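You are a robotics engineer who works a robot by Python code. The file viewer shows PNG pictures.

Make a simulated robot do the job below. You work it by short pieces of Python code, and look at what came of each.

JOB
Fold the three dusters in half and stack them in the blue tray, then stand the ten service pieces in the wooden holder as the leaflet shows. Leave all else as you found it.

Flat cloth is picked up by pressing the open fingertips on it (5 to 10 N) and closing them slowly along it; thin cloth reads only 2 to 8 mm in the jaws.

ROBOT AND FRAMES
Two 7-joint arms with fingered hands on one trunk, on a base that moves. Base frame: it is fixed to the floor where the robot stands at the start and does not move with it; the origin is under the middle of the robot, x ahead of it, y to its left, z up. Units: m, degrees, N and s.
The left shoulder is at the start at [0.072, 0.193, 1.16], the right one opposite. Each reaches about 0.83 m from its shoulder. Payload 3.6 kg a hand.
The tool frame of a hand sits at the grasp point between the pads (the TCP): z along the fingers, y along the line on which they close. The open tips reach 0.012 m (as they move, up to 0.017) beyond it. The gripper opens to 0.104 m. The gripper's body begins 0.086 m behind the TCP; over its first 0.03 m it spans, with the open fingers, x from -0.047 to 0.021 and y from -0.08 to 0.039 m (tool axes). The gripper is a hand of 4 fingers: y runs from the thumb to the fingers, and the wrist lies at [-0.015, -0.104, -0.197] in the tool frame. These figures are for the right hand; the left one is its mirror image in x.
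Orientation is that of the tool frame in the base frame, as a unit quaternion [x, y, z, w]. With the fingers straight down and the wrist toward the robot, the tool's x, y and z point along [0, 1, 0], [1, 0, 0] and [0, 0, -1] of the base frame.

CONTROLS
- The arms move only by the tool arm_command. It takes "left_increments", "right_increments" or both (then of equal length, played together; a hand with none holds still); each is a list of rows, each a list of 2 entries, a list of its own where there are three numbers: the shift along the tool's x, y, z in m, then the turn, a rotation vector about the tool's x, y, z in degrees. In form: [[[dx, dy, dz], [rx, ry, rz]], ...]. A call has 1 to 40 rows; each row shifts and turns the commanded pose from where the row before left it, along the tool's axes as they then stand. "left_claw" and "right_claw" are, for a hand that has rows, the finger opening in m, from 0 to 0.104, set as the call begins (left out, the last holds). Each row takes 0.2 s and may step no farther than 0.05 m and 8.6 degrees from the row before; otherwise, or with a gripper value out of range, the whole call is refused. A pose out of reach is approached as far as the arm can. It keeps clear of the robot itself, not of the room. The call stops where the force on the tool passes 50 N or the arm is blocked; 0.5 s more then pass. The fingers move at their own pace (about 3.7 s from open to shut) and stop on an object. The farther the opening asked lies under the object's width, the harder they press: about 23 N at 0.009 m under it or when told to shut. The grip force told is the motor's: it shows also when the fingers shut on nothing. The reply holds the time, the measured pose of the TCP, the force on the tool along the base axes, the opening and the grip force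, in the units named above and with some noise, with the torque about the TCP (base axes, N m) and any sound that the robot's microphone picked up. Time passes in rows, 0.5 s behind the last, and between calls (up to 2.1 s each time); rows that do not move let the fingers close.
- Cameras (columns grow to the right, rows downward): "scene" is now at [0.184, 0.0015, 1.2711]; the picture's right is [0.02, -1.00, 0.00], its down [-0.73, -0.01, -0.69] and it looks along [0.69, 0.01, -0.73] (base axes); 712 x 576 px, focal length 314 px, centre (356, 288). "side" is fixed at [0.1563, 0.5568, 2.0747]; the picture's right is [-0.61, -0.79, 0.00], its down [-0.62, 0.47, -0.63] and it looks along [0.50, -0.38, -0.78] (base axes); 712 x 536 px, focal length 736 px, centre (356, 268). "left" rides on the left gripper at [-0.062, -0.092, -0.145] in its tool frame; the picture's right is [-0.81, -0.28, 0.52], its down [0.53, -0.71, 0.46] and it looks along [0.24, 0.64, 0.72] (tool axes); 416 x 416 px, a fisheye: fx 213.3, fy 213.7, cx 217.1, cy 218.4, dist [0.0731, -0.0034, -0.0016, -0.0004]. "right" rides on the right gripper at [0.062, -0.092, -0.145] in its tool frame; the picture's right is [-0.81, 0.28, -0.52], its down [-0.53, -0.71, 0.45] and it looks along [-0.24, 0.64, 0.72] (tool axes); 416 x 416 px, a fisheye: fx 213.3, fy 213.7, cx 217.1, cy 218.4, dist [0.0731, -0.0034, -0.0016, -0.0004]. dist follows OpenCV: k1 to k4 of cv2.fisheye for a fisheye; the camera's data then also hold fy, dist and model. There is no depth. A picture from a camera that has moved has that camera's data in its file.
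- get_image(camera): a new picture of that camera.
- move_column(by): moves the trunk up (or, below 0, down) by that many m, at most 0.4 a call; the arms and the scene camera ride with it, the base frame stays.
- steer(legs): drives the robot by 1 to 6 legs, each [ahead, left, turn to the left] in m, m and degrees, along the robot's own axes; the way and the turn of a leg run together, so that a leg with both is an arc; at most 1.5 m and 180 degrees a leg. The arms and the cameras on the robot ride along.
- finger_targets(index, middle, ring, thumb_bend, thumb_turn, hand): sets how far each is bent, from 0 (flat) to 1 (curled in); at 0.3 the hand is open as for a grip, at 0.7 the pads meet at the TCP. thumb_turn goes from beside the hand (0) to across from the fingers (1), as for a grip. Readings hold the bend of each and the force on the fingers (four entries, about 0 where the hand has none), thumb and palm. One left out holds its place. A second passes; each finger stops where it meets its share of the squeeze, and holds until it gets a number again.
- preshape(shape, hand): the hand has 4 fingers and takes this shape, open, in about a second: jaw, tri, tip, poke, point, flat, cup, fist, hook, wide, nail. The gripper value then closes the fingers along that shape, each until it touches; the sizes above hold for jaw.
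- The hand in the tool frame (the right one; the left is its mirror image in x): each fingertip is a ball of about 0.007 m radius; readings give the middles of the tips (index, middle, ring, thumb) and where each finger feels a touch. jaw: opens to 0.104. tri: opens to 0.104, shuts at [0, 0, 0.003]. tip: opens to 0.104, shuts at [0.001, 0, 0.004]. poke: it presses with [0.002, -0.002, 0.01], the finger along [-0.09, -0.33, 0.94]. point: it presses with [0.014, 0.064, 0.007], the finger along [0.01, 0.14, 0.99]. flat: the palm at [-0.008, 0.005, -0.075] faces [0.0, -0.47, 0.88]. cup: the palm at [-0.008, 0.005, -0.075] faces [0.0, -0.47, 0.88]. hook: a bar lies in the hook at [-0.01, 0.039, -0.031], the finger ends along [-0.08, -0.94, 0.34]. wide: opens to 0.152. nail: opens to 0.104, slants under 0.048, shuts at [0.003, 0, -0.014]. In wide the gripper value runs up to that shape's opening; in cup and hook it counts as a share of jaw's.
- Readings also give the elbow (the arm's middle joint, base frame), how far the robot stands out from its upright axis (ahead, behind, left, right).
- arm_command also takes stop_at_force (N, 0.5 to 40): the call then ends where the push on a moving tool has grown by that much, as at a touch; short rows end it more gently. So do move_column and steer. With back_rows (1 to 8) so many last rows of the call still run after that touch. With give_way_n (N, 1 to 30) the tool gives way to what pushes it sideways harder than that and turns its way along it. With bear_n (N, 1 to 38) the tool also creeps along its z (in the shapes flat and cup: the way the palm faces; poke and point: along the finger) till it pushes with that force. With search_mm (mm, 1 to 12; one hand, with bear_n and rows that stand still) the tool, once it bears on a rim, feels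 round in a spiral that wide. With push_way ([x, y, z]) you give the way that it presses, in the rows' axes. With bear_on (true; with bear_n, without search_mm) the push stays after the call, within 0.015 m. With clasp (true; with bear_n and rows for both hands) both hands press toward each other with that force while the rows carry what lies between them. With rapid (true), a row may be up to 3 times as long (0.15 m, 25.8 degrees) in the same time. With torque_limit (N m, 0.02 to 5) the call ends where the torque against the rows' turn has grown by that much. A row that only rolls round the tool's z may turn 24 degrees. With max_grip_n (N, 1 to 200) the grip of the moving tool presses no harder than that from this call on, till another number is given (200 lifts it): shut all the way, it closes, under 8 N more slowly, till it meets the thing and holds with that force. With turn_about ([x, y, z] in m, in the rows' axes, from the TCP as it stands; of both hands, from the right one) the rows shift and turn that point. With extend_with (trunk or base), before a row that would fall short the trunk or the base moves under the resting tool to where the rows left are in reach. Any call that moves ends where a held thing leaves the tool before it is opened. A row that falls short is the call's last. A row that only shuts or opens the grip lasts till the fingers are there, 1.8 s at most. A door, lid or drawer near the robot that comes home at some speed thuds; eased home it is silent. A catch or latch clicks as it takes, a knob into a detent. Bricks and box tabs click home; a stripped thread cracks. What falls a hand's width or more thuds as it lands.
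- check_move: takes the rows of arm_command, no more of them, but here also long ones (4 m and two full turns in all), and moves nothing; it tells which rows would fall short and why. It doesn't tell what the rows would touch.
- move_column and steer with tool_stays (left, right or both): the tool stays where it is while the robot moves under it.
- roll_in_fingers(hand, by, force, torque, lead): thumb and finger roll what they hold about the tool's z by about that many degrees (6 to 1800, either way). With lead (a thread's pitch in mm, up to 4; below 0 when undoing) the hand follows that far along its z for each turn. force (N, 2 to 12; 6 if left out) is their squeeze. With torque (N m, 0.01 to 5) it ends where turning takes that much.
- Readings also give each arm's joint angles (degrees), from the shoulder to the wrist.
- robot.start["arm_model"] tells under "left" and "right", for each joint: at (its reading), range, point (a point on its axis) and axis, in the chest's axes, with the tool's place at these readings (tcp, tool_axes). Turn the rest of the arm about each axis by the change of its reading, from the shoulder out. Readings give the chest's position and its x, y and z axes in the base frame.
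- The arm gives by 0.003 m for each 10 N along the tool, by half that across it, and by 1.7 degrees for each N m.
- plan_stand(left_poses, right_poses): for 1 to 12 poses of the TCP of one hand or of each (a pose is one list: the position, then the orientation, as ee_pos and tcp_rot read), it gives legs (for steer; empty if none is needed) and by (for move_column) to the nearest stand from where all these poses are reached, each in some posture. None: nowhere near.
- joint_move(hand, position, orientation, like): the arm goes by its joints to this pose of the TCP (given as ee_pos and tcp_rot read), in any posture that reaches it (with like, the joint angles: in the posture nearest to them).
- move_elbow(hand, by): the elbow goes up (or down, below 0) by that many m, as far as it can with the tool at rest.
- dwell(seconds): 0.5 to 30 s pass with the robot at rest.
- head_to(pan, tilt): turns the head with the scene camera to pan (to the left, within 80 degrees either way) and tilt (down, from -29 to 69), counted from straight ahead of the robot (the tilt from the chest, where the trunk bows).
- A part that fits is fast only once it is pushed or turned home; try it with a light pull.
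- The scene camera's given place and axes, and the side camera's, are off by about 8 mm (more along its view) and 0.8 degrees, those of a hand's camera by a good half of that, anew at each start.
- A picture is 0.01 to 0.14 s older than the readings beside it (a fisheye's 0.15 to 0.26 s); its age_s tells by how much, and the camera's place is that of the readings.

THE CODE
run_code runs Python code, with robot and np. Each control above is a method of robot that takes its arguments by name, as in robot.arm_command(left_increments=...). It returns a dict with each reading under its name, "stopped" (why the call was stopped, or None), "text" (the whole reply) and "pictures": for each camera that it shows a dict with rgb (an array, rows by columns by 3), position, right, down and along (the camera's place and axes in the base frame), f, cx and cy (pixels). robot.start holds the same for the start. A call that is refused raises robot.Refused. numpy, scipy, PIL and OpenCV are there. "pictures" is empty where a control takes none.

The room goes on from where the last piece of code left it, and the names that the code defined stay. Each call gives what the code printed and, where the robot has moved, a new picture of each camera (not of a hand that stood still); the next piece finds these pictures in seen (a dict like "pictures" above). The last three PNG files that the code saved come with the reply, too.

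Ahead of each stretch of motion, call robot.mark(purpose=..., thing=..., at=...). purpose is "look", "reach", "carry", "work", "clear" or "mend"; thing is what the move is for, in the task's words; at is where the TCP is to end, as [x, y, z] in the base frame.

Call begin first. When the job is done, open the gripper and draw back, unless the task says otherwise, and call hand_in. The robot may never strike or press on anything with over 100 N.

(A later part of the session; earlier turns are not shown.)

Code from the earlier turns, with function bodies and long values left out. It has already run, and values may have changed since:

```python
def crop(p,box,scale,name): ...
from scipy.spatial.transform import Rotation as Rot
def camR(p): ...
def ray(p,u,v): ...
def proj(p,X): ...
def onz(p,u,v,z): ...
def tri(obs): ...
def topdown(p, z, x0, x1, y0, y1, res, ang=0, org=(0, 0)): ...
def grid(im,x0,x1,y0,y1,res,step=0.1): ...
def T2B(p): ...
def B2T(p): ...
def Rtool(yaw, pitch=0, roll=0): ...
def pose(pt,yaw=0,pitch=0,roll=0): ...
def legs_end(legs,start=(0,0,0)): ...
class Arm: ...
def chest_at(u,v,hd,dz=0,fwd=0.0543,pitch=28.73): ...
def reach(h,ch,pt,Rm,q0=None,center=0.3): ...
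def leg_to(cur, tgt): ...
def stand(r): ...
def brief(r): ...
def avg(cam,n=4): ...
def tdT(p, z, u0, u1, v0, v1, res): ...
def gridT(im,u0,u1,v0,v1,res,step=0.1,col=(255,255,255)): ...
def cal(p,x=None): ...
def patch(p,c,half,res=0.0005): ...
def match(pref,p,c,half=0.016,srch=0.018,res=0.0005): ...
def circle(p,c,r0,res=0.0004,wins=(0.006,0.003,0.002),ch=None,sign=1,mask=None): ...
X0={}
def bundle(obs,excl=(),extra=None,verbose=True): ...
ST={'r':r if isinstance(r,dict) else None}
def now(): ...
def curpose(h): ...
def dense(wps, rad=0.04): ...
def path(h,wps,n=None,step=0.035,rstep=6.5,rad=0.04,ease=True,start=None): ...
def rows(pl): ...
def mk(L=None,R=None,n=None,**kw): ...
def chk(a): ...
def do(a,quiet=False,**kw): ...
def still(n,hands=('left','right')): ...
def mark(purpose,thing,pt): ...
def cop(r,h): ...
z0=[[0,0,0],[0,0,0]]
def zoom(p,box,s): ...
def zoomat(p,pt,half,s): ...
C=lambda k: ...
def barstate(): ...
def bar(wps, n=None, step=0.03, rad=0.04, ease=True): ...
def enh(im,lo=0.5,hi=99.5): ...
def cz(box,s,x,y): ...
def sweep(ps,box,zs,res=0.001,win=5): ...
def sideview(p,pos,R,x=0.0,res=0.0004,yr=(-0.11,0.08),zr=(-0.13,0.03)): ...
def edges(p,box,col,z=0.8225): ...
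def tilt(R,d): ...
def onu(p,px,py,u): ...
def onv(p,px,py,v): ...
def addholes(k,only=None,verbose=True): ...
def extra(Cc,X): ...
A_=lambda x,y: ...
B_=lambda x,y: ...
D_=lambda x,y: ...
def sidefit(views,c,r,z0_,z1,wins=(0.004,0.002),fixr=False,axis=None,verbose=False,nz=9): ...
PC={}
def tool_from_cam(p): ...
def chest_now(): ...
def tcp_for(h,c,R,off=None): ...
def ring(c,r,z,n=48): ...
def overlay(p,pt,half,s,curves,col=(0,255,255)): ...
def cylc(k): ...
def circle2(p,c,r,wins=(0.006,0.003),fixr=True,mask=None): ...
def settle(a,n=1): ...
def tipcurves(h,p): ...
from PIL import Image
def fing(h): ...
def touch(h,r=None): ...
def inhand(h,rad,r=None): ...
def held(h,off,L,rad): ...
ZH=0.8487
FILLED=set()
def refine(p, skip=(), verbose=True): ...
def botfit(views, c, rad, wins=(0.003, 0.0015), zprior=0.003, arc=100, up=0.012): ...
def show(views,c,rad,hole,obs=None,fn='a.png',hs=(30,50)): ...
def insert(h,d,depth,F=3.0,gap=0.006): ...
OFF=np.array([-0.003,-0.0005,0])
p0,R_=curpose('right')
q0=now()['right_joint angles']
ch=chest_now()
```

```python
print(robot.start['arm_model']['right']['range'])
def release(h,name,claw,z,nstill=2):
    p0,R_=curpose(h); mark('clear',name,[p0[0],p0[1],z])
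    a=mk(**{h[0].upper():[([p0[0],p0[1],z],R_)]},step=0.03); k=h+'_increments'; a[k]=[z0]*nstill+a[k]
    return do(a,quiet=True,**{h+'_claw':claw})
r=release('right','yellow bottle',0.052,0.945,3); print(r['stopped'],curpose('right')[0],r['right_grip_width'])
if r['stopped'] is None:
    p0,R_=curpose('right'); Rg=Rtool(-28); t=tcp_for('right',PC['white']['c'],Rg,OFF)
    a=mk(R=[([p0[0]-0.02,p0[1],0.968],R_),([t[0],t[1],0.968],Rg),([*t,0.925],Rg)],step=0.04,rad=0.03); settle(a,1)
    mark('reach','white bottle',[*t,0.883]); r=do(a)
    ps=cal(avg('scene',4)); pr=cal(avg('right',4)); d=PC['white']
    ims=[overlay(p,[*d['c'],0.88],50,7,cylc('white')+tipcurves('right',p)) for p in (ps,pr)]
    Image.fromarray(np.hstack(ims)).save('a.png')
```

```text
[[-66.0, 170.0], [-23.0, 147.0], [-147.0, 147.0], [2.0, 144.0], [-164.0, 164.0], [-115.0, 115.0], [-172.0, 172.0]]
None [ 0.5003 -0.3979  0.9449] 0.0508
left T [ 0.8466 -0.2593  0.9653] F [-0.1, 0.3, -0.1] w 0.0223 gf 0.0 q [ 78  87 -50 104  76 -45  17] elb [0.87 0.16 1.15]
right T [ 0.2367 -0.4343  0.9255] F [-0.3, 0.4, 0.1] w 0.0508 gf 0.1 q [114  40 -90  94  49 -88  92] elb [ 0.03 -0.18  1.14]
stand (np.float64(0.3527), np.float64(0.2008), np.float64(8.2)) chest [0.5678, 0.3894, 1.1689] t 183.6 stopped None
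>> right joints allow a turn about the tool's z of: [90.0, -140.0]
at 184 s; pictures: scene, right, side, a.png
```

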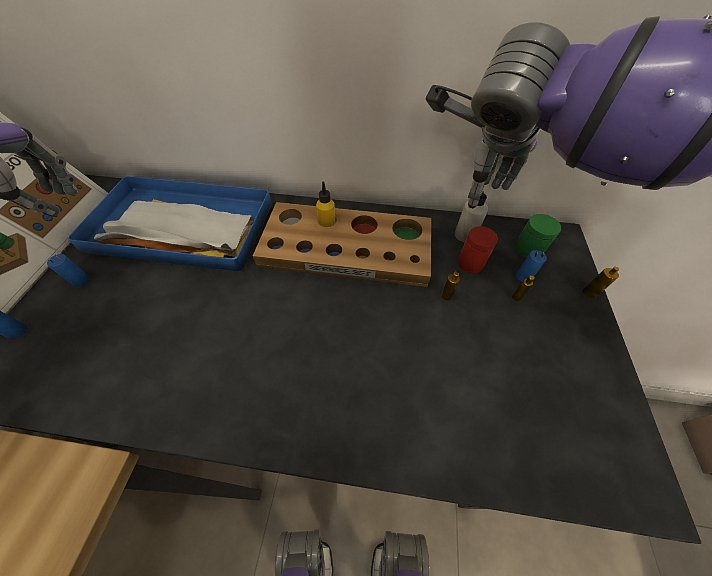

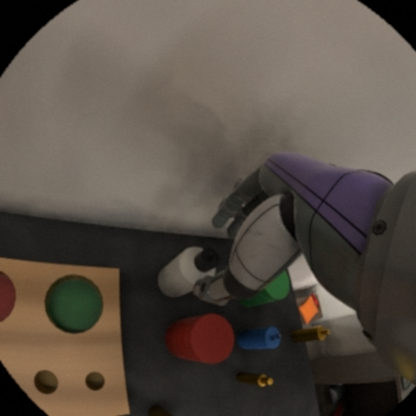

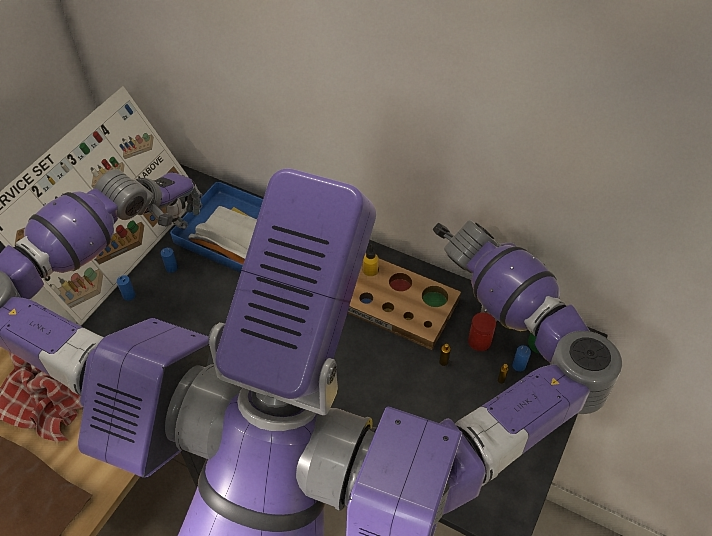

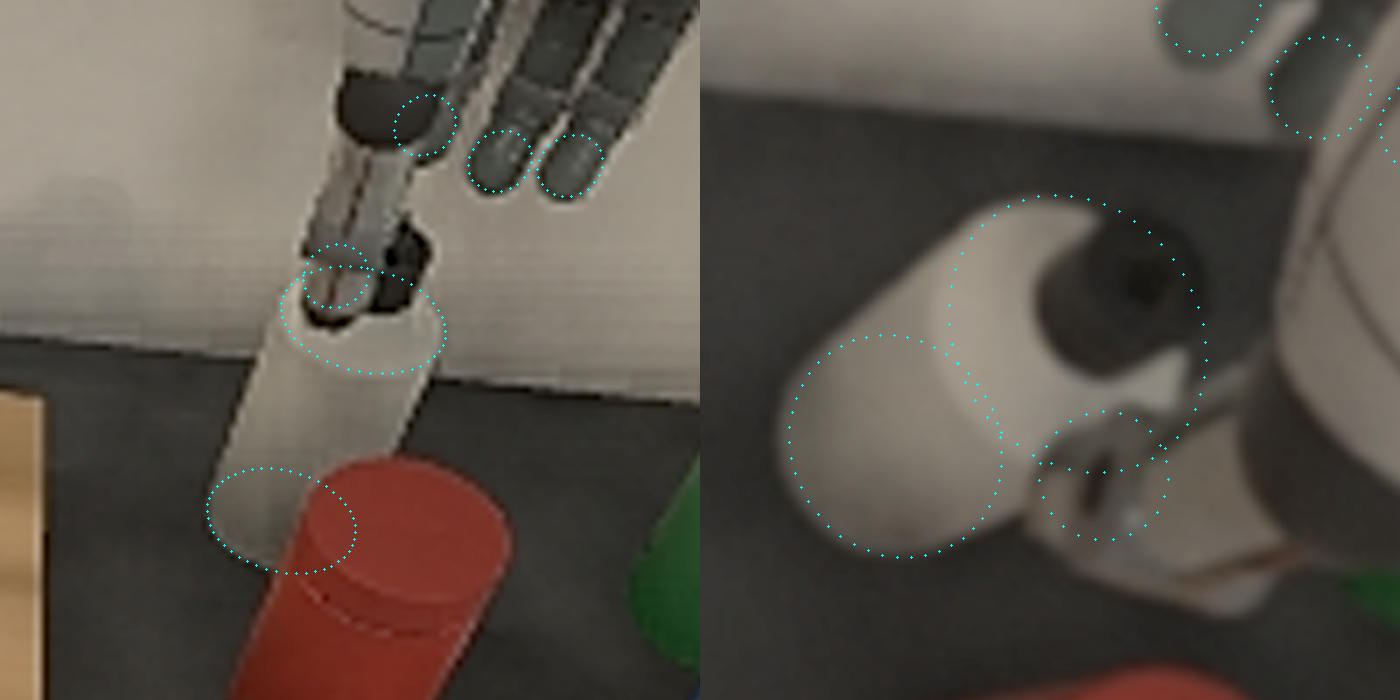

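```python
t=tcp_for('right',PC['white']['c']+np.array([0.0004,0]),Rg,OFF)
a=mk(R=[([*t,0.882],Rg)],step=0.02); r=do(a,quiet=True); print(curpose('right')[0],r['right_wrist_force'],r['right_finger forces'],r['stopped'])
if max(r['right_finger forces'])<0.5:
    r=do(still(5,('right',)),right_claw=0.029); fing('right'); print(inhand('right',0.02))
```

```text
[ 0.2376 -0.4333  0.8816] [-0.5, 0.4, -0.1] [0.1, 0.0, 0.0, 0.1, 0.0, 0.1] None
left T [ 0.8466 -0.2593  0.9652] F [-0.2, 0.3, 0.0] w 0.0223 gf 0.0 q [ 78  87 -50 104  76 -45  16] elb [0.87 0.16 1.15]
right T [ 0.2376 -0.4334  0.8824] F [-0.3, 0.5, 0.0] w 0.0318 gf 6.8 q [111  39 -93  93  46 -84  95] elb [ 0.03 -0.18  1.12]
stand (np.float64(0.3527), np.float64(0.2008), np.float64(8.2)) chest [0.5679, 0.3893, 1.1686] t 187.0 stopped None
>> left_mean force: [-0.17, 0.29, -0.03]
>> right_mean force: [-0.42, 0.3, 0.04]
>> right_touch: [[0.0046, 0.0168, 0.0042], [-0.0097, 0.0176, 0.0034], -, [-0.0011, -0.0197, 0.0027]]
>> right joints allow a turn about the tool's z of: [90.0, -140.0]
right bend [0.58, 0.58, 0.63, 0.56, 1.0] ff [4.3, 2.4, 0.0, 0.0, 7.0, 0.0] tips [[0.0064, 0.022, 0.0035], [-0.0112, 0.0218, 0.0037], [-0.0276, 0.0175, 0.0003], [0.0003, -0.0263, 0.0024]] mean [-0.42, 0.3, 0.04] M [-0.05, -0.05, 0.03]
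(array([-0.0035, -0.0006,  0.0192]), array([-0.0021, -0.0015,  0.025 ]))
at 187 s; pictures: scene, right, side
```

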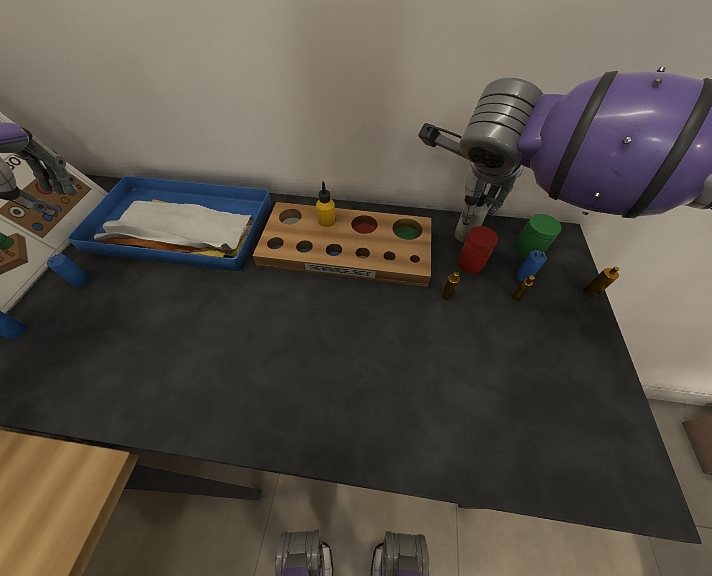

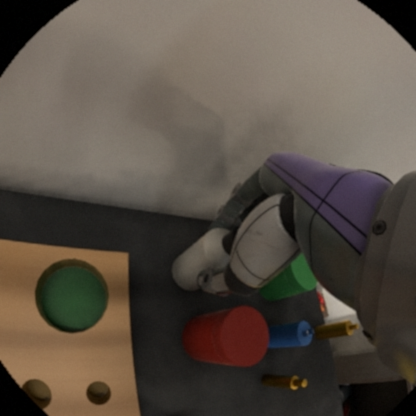

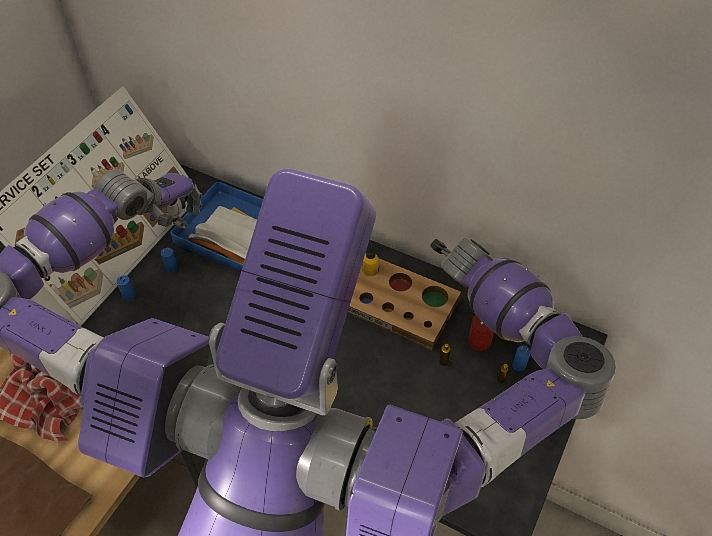

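```python
def carry(h,name,key,hole,yaw,off,zc,gap=0.006,via=None,claw=None,rad=0.04):
    p0,R_=curpose(h); Rp=Rtool(yaw); L=p0[2]-0.820
    t=tcp_for(h,X0[hole],Rp,np.array([*off,0])); 
    wps=[([p0[0],p0[1],zc],R_)]+([([*via,zc],Rot.from_matrix([R_,Rp]).mean().as_matrix())] if via is not None else [])+[([t[0],t[1],zc],Rp),([*t,ZH+gap+L],Rp)]
    a=mk(**{h[0].upper():wps},step=0.04,rad=rad); k=h+'_increments'
    if claw is not None: a[k]=[z0]+a[k]
    settle(a,1); c=chk(a); assert 'every row is in reach' in c['text'],c['text']
    mark('carry',name,[*t,0.827+L]); r=do(a,**({h+'_claw':claw} if claw is not None else {})); fing(h)
    ST['held']=dict(h=h,key=key,hole=hole,off=off,L=L); return r
def measure(verbose=False,skip=()):
    H=ST['held']; h=H['h']; rad=PC[H['key']]['r']
    ps=cal(avg('scene',6)); ph=cal(avg(h,6)); c=held(h,H['off'],H['L'],rad)
    qs=refine(ps,skip=(H['hole'],)+tuple(skip),verbose=verbose); qh=refine(ph,skip=(H['hole'],)+tuple(skip),verbose=verbose)
    cb,e,obs=botfit([qs,qh],c,rad); d=cb-np.array([*X0[H['hole']][:2],ZH])
    print('pred',c.round(4),'fit',cb.round(4),'res',round(e,2),'vs hole mm',(d*1000).round(1))
    show([qs,qh],cb,rad,H['hole'],obs,hs=(max(16,rad*1700),max(28,rad*2800))); ST['m']=(qs,qh,cb,d); return d
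r=carry('right','white bottle','white','hW',15,(-0.0025,-0.0025),1.015)
d=measure(True)
```

```text
check: every row is in reach
right fingertips at the last pose, as now bent (base frame): [[0.997, -0.041, 0.915], [0.984, -0.052, 0.915], [0.967, -0.058, 0.919], [0.962, -0.007, 0.916]]
left T [ 0.8466 -0.2594  0.9653] F [-0.2, 0.2, -0.1] w 0.0223 gf 0.1 q [ 78  87 -50 104  76 -45  16] elb [0.87 0.16 1.15]
right T [ 0.5705 -0.398   0.9189] F [-0.3, 0.2, -0.8] w 0.0319 gf 7.1 q [114  -3 -90  63  53 -70  66] elb [ 0.26 -0.2   1.13]
stand (np.float64(0.3527), np.float64(0.2008), np.float64(8.2)) chest [0.5679, 0.3892, 1.1682] t 190.7 stopped None
>> right_touch: [[0.0049, 0.0181, 0.004], [-0.007, 0.0183, 0.0044], -, [-0.0012, -0.0203, 0.0033]]
>> right joints allow a turn about the tool's z of: [40.0, -70.0]
right bend [0.58, 0.58, 0.63, 0.56, 1.0] ff [4.0, 2.5, 0.0, 0.1, 6.3, 0.0] tips [[0.0056, 0.0232, 0.0044], [-0.0105, 0.0228, 0.0039], [-0.0276, 0.0175, 0.0003], [-0.0004, -0.025, 0.0031]] mean None M [-0.02, -0.04, 0.01]
   scene hR [ 0.1 -0.2] 0.1 0.22 True
   scene hG [ 0.1 -0.3] 0.0 0.19 True
   scene hB1 [-0.  -0.3] 0.0 0.19 True
   scene hB2 [-0.1 -0.2] -0.0 0.19 True
   scene hB3 [ 0.1 -0.2] -0.0 0.19 True
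   scene hL [ 0.  -0.3] -0.1 0.19 True
   scene hM [-0.  -0.3] 0.1 0.16 True
   scene hS [ 0.  -0.1] 0.1 0.17 True
  corr [-0.0001  0.0001 -0.0003 -0.0002  0.0001  0.    ] rms px 0.029934158933497115
   right hR [3.2 0. ] -0.8 0.22 True
   right hG [ 4.3 -0.4] -0.9 0.24 False
   right hB1 [-0.2 -1. ] -0.3 0.03 True
   right hB2 [ 0.7 -1.1] -0.5 0.02 True
   right hB3 [ 1.7 -1.3] -0.5 0.02 True
   right hL [ 2.7 -1.5] -0.6 0.13 True
  corr [-0.0001 -0.0014 -0.004  -0.0012  0.0045  0.0015] rms px 0.05059115918556689
pred [ 0.5679 -0.3956  0.8565] fit [ 0.5684 -0.3953  0.8567] res 0.18 vs hole mm [1.5 0.1 8. ]
at 191 s; pictures: scene, right, side, a.png
```

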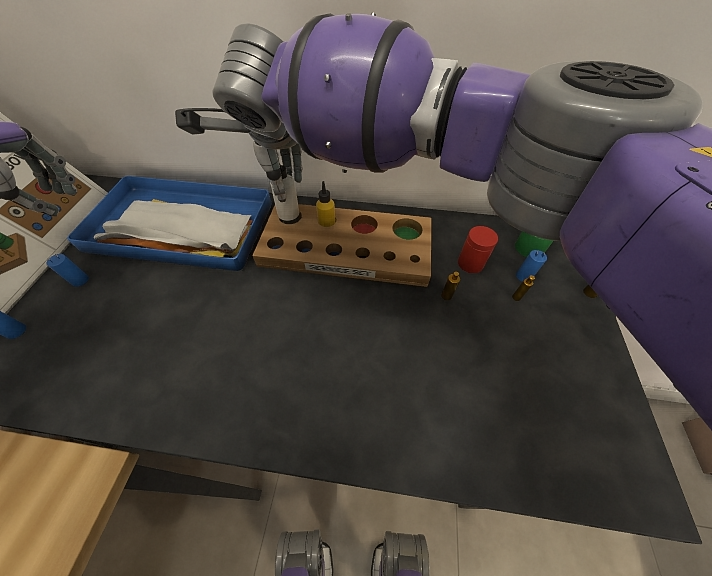

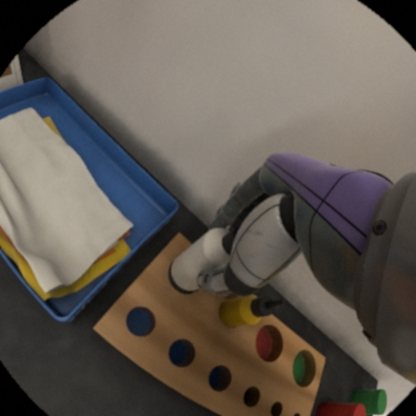

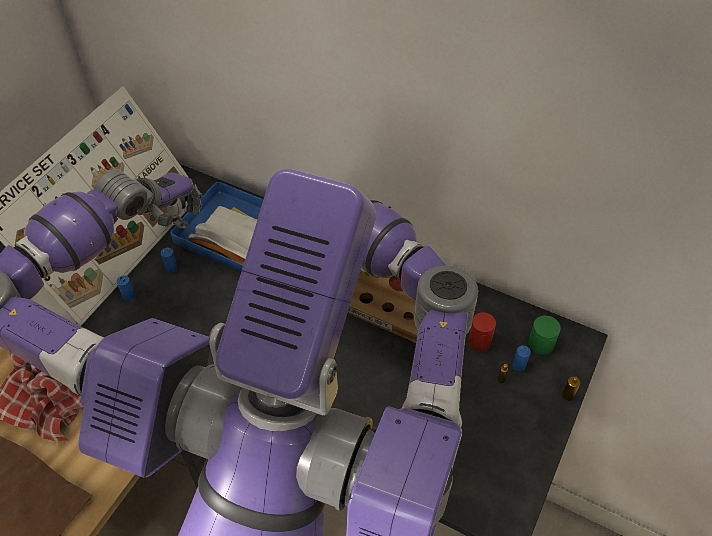

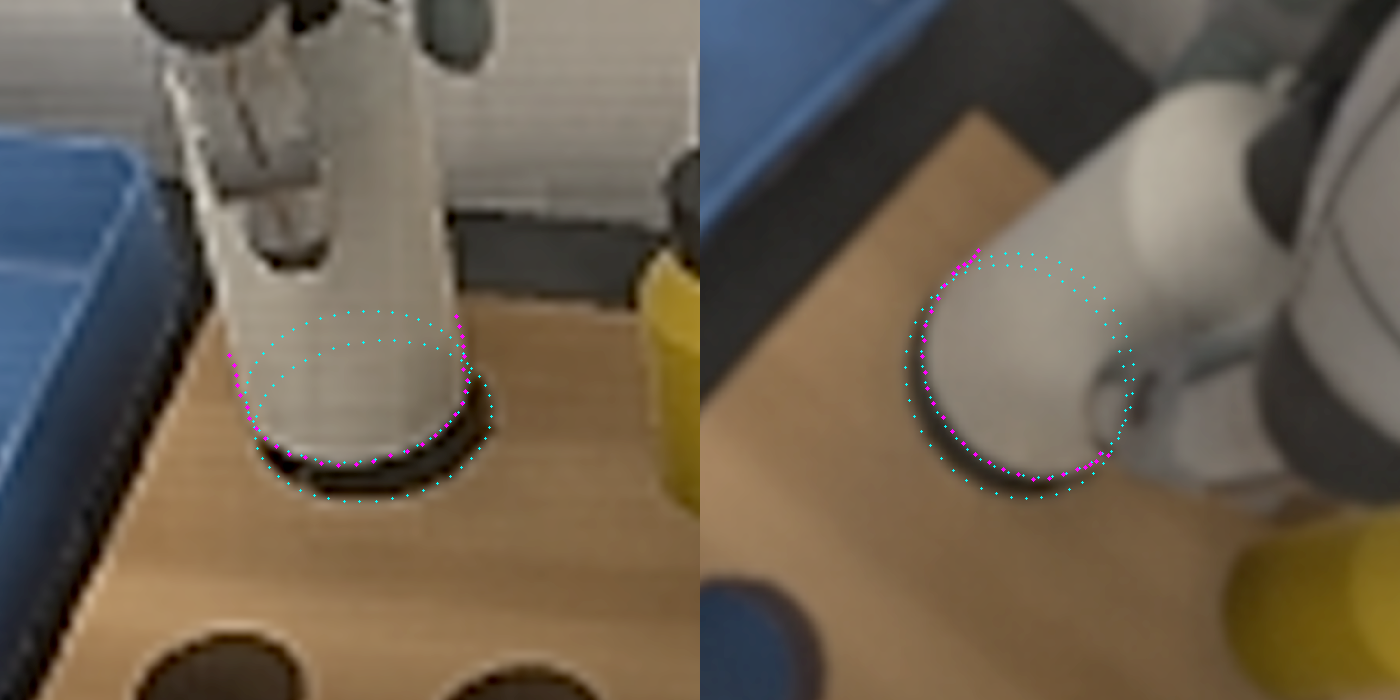

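```python
g=robot.get_image(camera='scene'); print([k for k in g.keys()][:60]); print(g['text'][:600])
d=measure(True)
```

```text
['stopped', 'text', 'taken', 'pictures']
taken
   scene hR [ 0.  -0.2] 0.1 0.22 True
   scene hG [ 0.1 -0.3] -0.0 0.18 True
   scene hB1 [-0.  -0.3] 0.0 0.2 True
   scene hB2 [-0.1 -0.2] -0.0 0.19 True
   scene hB3 [ 0.1 -0.2] -0.0 0.19 True
   scene hL [ 0.  -0.3] -0.1 0.19 True
   scene hM [-0.  -0.2] 0.1 0.17 True
   scene hS [ 0.  -0.1] 0.1 0.17 True
  corr [-0.0001  0.0001 -0.0003 -0.0002  0.0001  0.    ] rms px 0.02941737028917687
   right hR [3.2 0. ] -0.8 0.21 True
   right hG [ 4.3 -0.4] -0.8 0.22 False
   right hB1 [-0.3 -1. ] -0.3 0.02 True
   right hB2 [ 0.7 -1.1] -0.5 0.03 True
   right hB3 [ 1.7 -1.2] -0.5 0.04 True
   right hL [ 2.7 -1.4] -0.6 0.16 True
  corr [-0.0001 -0.0014 -0.004  -0.0012  0.0046  0.0014] rms px 0.05472786008704426
pred [ 0.5679 -0.3956  0.8565] fit [ 0.5684 -0.3954  0.8567] res 0.2 vs hole mm [1.5 0.1 8. ]
at 191 s; pictures: a.png
```

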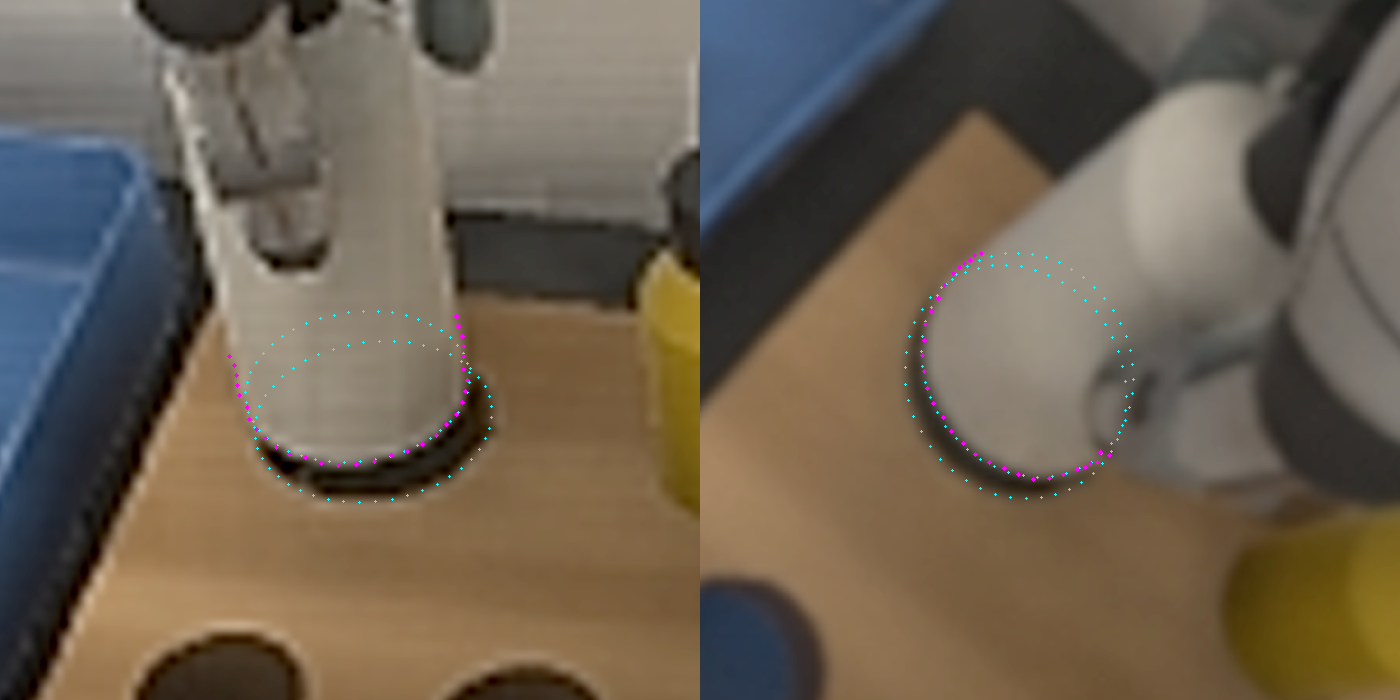

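```python
ST['r']=robot.dwell(seconds=0.5); print(curpose('right')[0]); d=measure(True)
```

```text
[ 0.5705 -0.3979  0.919 ]
   scene hR [ 0.  -0.1] 0.1 0.24 True
   scene hG [ 0.1 -0.3] -0.0 0.2 True
   scene hB1 [-0.  -0.2] 0.0 0.19 True
   scene hB2 [-0.1 -0.1] -0.0 0.15 True
   scene hB3 [ 0.1 -0.2] -0.0 0.18 True
   scene hL [ 0.  -0.3] -0.1 0.19 True
   scene hM [-0.  -0.2] 0.1 0.18 True
   scene hS [ 0.1 -0.1] 0.1 0.18 True
  corr [-0.      0.0001 -0.0003 -0.0002  0.      0.0001] rms px 0.033035644808789295
   right hR [ 0.  -0.2] -0.4 0.17 True
   right hG [0.3 0.1] -0.5 0.25 True
   right hB1 [-0.4 -1.4] -0.1 0.01 True
   right hB2 [-0.3 -1.1] -0.2 0.02 True
   right hB3 [-0.3 -0.8] -0.3 0.1 True
   right hL [-0.1 -0.5] -0.4 0.19 True
  corr [-0.0014  0.0004 -0.0013  0.0021  0.0004 -0.0048] rms px 0.0731771727413302
pred [ 0.5678 -0.3955  0.8566] fit [ 0.5686 -0.3947  0.8564] res 0.11 vs hole mm [1.7 0.8 7.7]
at 191 s; pictures: scene, side, a.png
```

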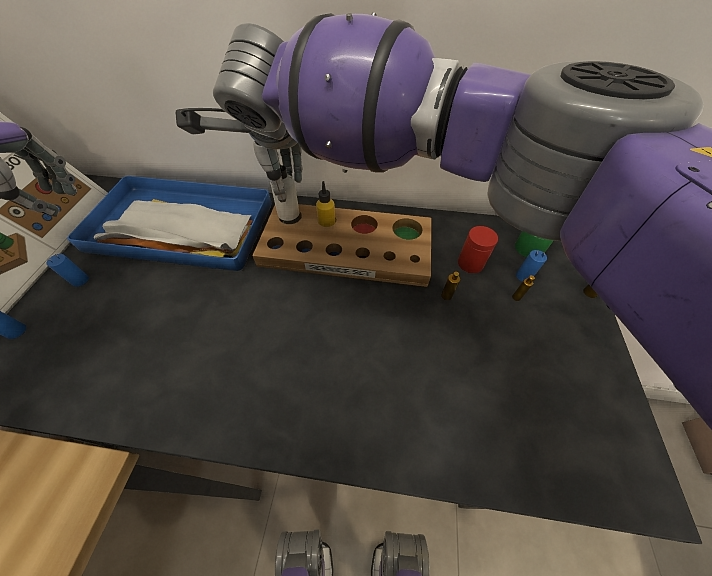

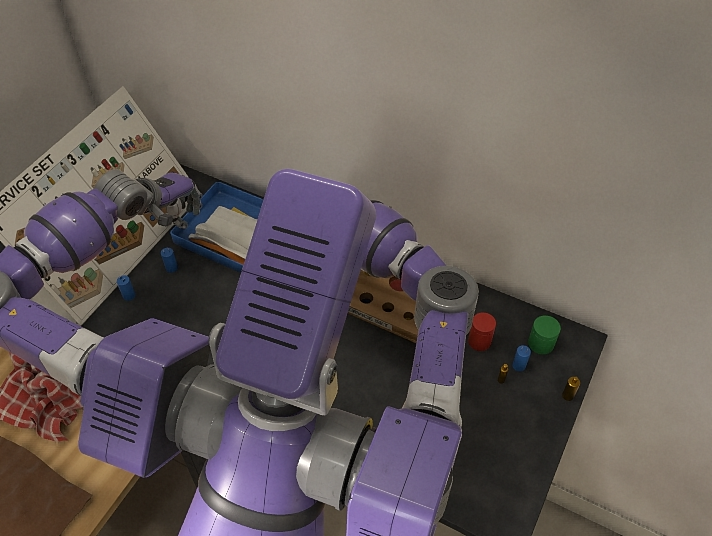

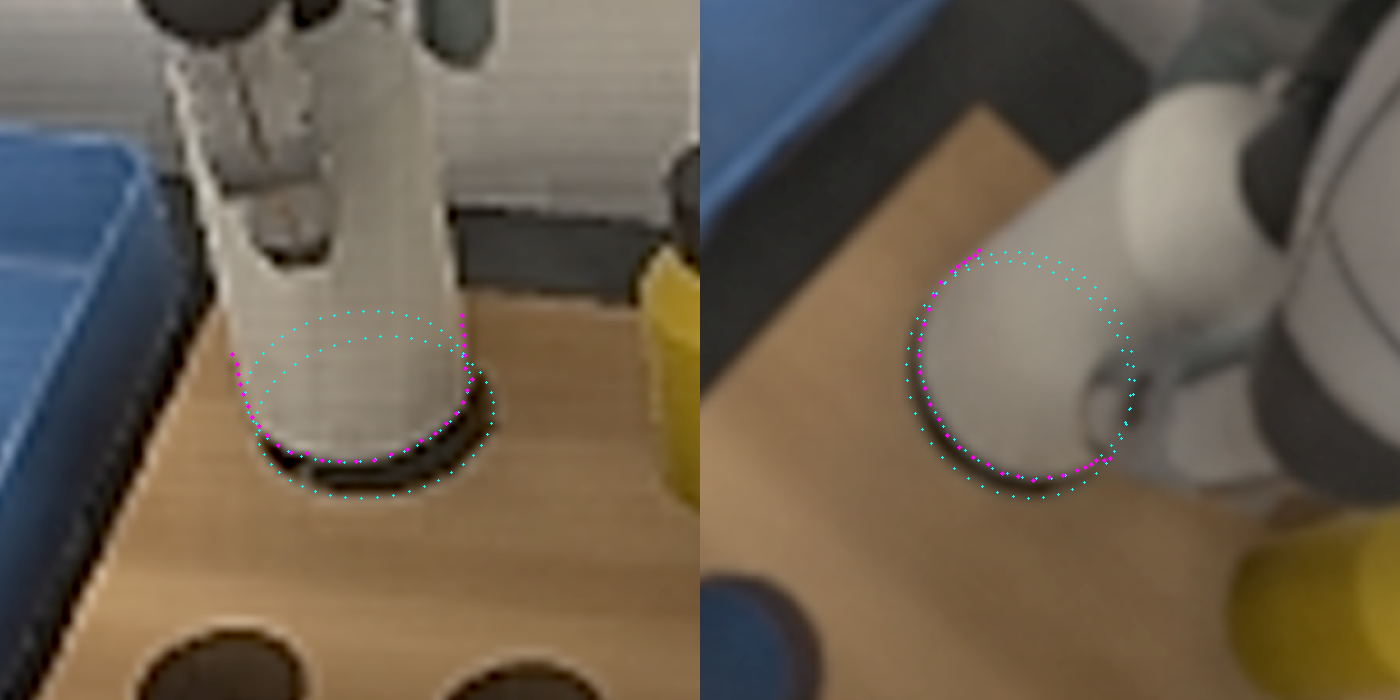

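```python
r=insert('right',-d[:2],d[2]+0.026)
```

```text
left T [ 0.8465 -0.2593  0.9652] F [-0.4, 0.0, 0.1] w 0.0223 gf 0.1 q [ 78  87 -50 104  76 -45  16] elb [0.87 0.16 1.15]
right T [ 0.5689 -0.3982  0.8904] F [-0.5, 0.4, 0.2] w 0.0316 gf 6.0 q [111  -3 -91  62  50 -68  67] elb [ 0.26 -0.19  1.11]
stand (np.float64(0.3527), np.float64(0.2008), np.float64(8.2)) chest [0.5678, 0.3893, 1.1682] t 193.5 stopped stopped in row 8 (right hand): the force on the tool changed by as much as was asked; the commanded pose now lies on the row's line, as far along as the tool got
>> right_touch: [[0.0055, 0.0172, 0.0048], [-0.0094, 0.0176, 0.0044], -, [-0.0008, -0.0195, 0.0027]]
>> right joints allow a turn about the tool's z of: [40.0, -70.0]
>> stopped in row 8 (right hand): the force on the tool changed by as much as was asked; the commanded pose now lies on the row's line, as far along as the tool got
right bend [0.58, 0.58, 0.63, 0.57, 1.0] ff [4.0, 1.8, 0.0, 0.0, 5.7, 0.0] tips [[0.0063, 0.0217, 0.0043], [-0.0105, 0.0228, 0.0039], [-0.0276, 0.0175, 0.0003], [-0.0002, -0.0256, 0.0032]] mean None M [-0.05, -0.07, 0.0]
went down 0.0286
at 193 s; pictures: scene, right, side
```

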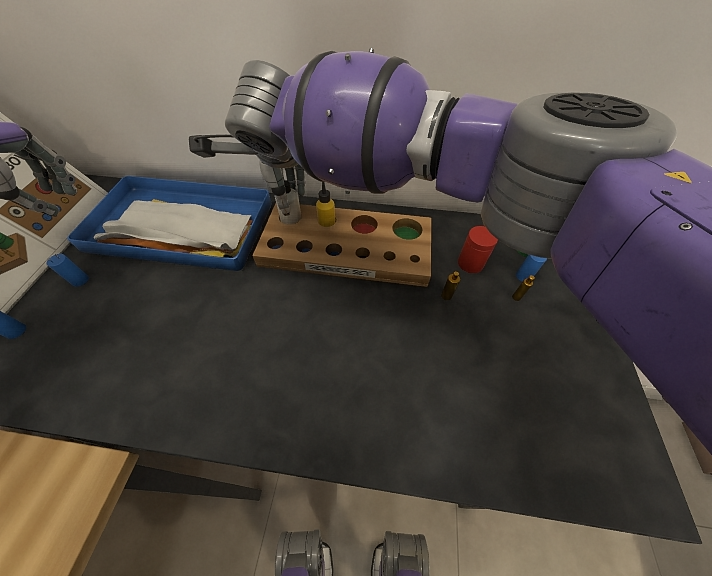

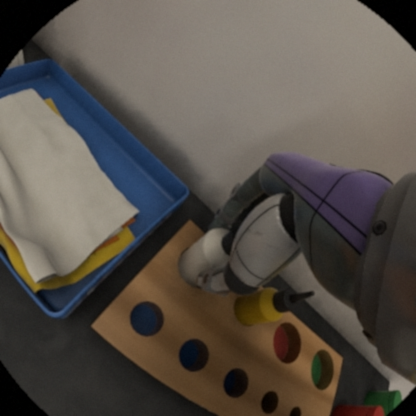

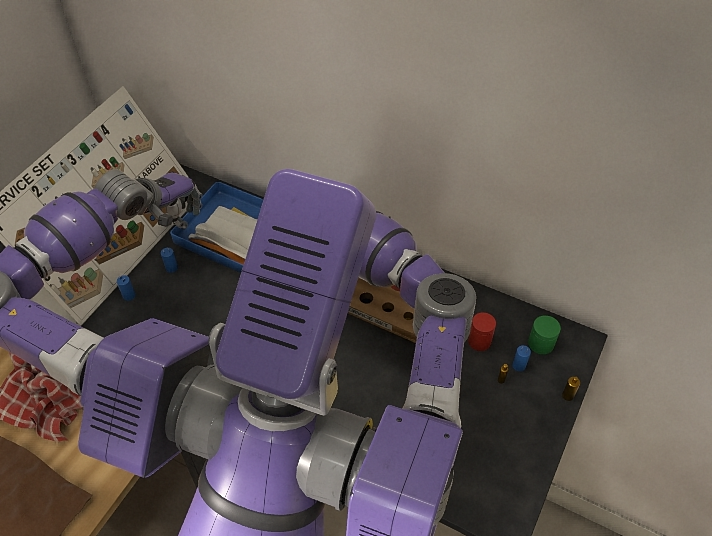

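```python
FILLED.add('hW')
def goto(h,name,key,yaw,z,zc=0.968,lead=0.02,claw=None,off=None):
    p0,R_=curpose(h); Rg=Rtool(yaw); o=(OFF*[1 if h=='right' else -1,1,1]) if off is None else np.array([*off,0])
    t=tcp_for(h,PC[key]['c'],Rg,o); dv=t-p0[:2]; dv/=np.linalg.norm(dv)
    wps=([([*(p0[:2]+lead*dv),zc],R_)] if p0[2]<zc-0.003 else [])+[([t[0],t[1],min(zc,z+0.085)],Rg),([*t,z],Rg)]
    a=mk(**{h[0].upper():wps},step=0.04,rad=0.035); settle(a,2); c=chk(a); assert 'every row is in reach' in c['text'],c['text']
    mark('reach',name,[*t,z]); r=do(a,**({h+'_claw':claw} if claw is not None else {})); print('ff',r[h+'_finger forces'])
    ps=cal(avg('scene',4)); ph=cal(avg(h,4)); d=PC[key]
    ims=[overlay(p,[*d['c'],0.86],h_,350/h_,cylc(key)+tipcurves(h,p)) for p,h_ in ((ps,45),(ph,60))]
    Image.fromarray(np.hstack(ims)).save('a.png'); return r
r=release('right','white bottle',0.064,0.95,2); print(r['stopped'],curpose('right')[0],r['right_grip_width'])
if r['stopped'] is None: r=goto('right','green jar','green',20,0.873)
```

```text
None [ 0.5687 -0.3982  0.9499] 0.0643
check: every row is in reach
right fingertips at the last pose, as now bent (base frame): [[0.605, -0.247, 0.87], [0.592, -0.259, 0.87], [0.581, -0.271, 0.875], [0.546, -0.194, 0.871]]
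left T [ 0.8467 -0.2594  0.9652] F [-0.3, 0.3, 0.1] w 0.0223 gf 0.1 q [ 78  87 -50 104  76 -45  16] elb [0.87 0.16 1.15]
right T [ 0.1202 -0.4155  0.874 ] F [-0.5, 0.4, -0.3] w 0.0643 gf 0.0 q [106  67 -88  96  68 -45  26] elb [-0.08 -0.08  1.12]
stand (np.float64(0.3527), np.float64(0.2008), np.float64(8.2)) chest [0.5679, 0.3893, 1.1684] t 199.9 stopped None
>> left_mean force: [-0.24, 0.33, 0.0]
>> right_mean force: [-0.34, 0.22, -0.61]
>> right joints allow a turn about the tool's z of: [160.0, -90.0]
ff [0.0, 0.0, 0.1, 0.0, 0.0, 0.0]
at 200 s; pictures: scene, right, side, a.png
```

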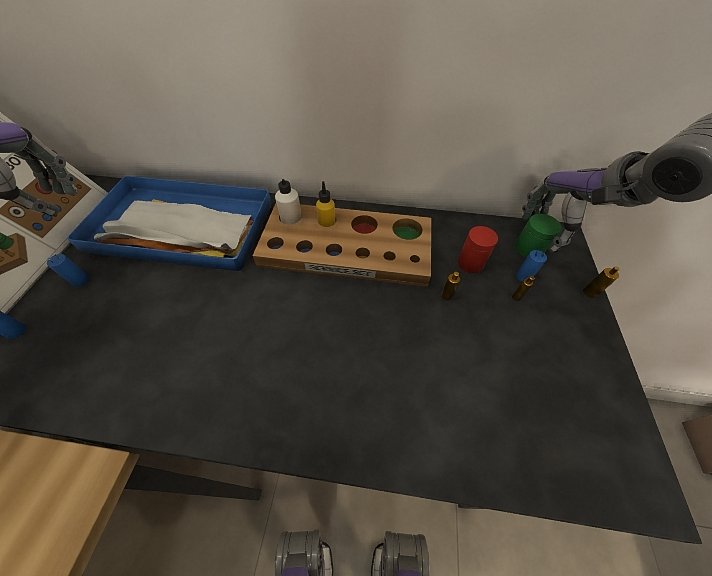

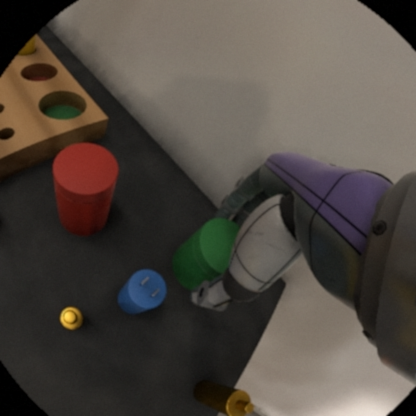

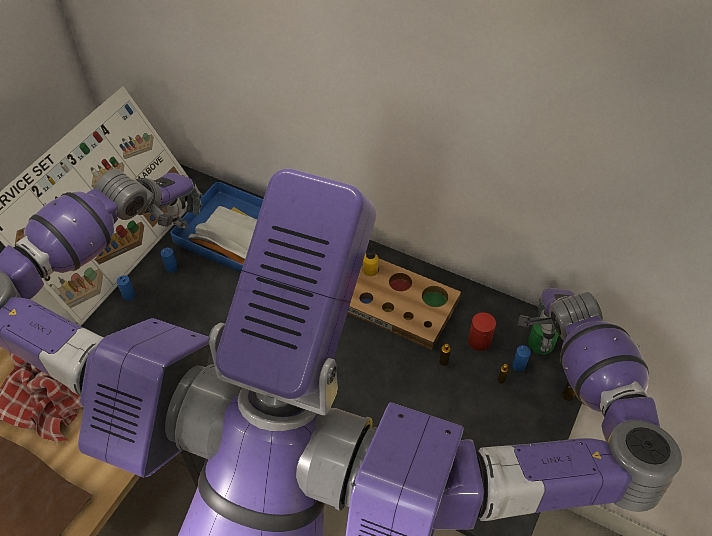

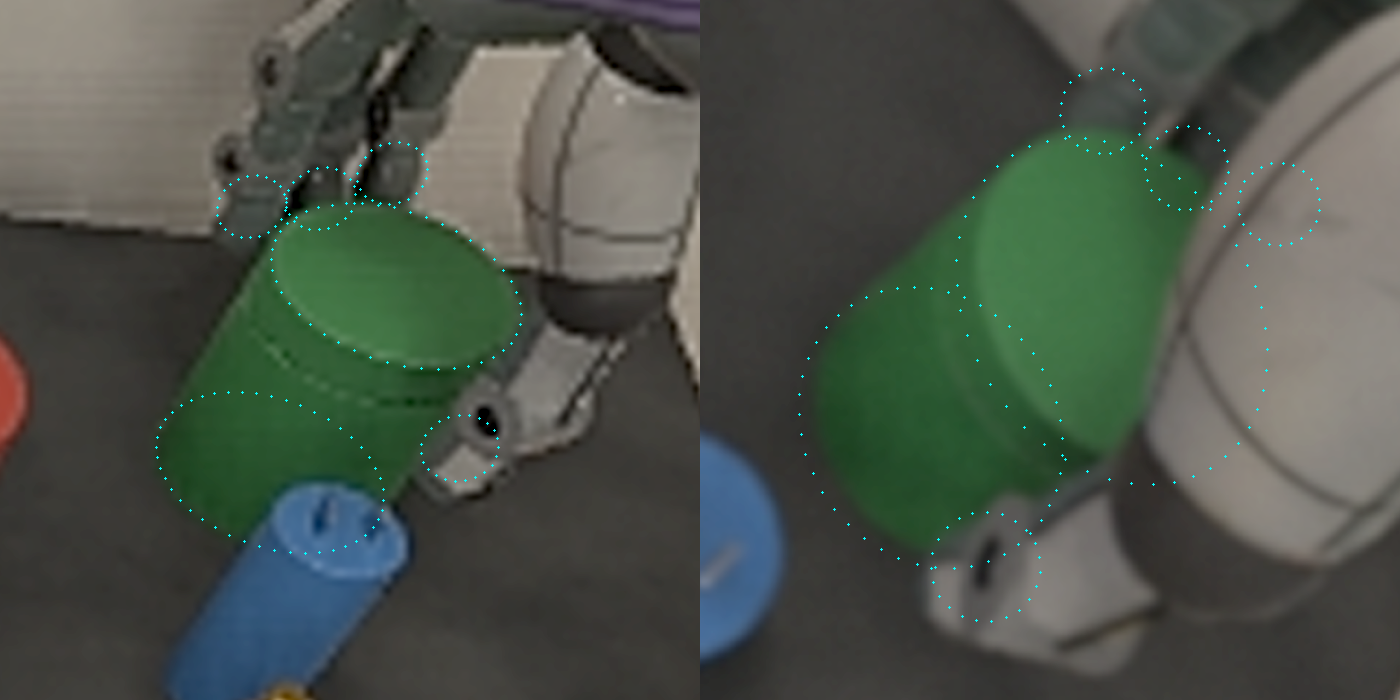

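```python
r=do({'right_increments':[[[0,0,0.006],[0,0,0]]]+[z0]*5},right_claw=0.041); fing('right'); print(inhand('right',0.026))
ps=cal(avg('scene',4)); ph=cal(avg('right',4)); d_=PC['green']
ims=[overlay(p,[*d_['c'],0.86],h_,350/h_,cylc('green')+tipcurves('right',p)) for p,h_ in ((ps,45),(ph,60))]
Image.fromarray(np.hstack(ims)).save('a.png')
```

```text
left T [ 0.8466 -0.2593  0.9652] F [-0.3, 0.3, 0.1] w 0.0223 gf 0.2 q [ 78  87 -50 104  76 -45  16] elb [0.87 0.16 1.15]
right T [ 0.1204 -0.4155  0.8684] F [-0.1, 0.5, -0.1] w 0.0449 gf 10.9 q [105  66 -89  96  68 -45  26] elb [-0.08 -0.08  1.12]
stand (np.float64(0.3527), np.float64(0.2008), np.float64(8.2)) chest [0.5679, 0.3893, 1.1684] t 201.4 stopped None
>> left_mean force: [-0.25, 0.22, 0.12]
>> right_mean force: [-0.18, 0.31, 0.01]
>> right_touch: [[0.0044, 0.0247, 0.0043], [-0.0101, 0.0251, 0.0044], -, [-0.0001, -0.0256, 0.0027]]
>> right joints allow a turn about the tool's z of: [160.0, -90.0]
right bend [0.53, 0.53, 0.57, 0.52, 1.0] ff [6.2, 3.8, 0.0, 0.1, 10.6, 0.0] tips [[0.0058, 0.0295, 0.0037], [-0.0111, 0.0296, 0.0035], [-0.0277, 0.0242, 0.0004], [-0.0006, -0.0304, 0.0022]] mean [-0.18, 0.31, 0.01] M [-0.04, -0.03, -0.01]
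(array([-0.0035,  0.0001,  0.0259]), array([-0.0028,  0.0001,  0.0306]))
at 201 s; pictures: scene, right, side, a.png
```

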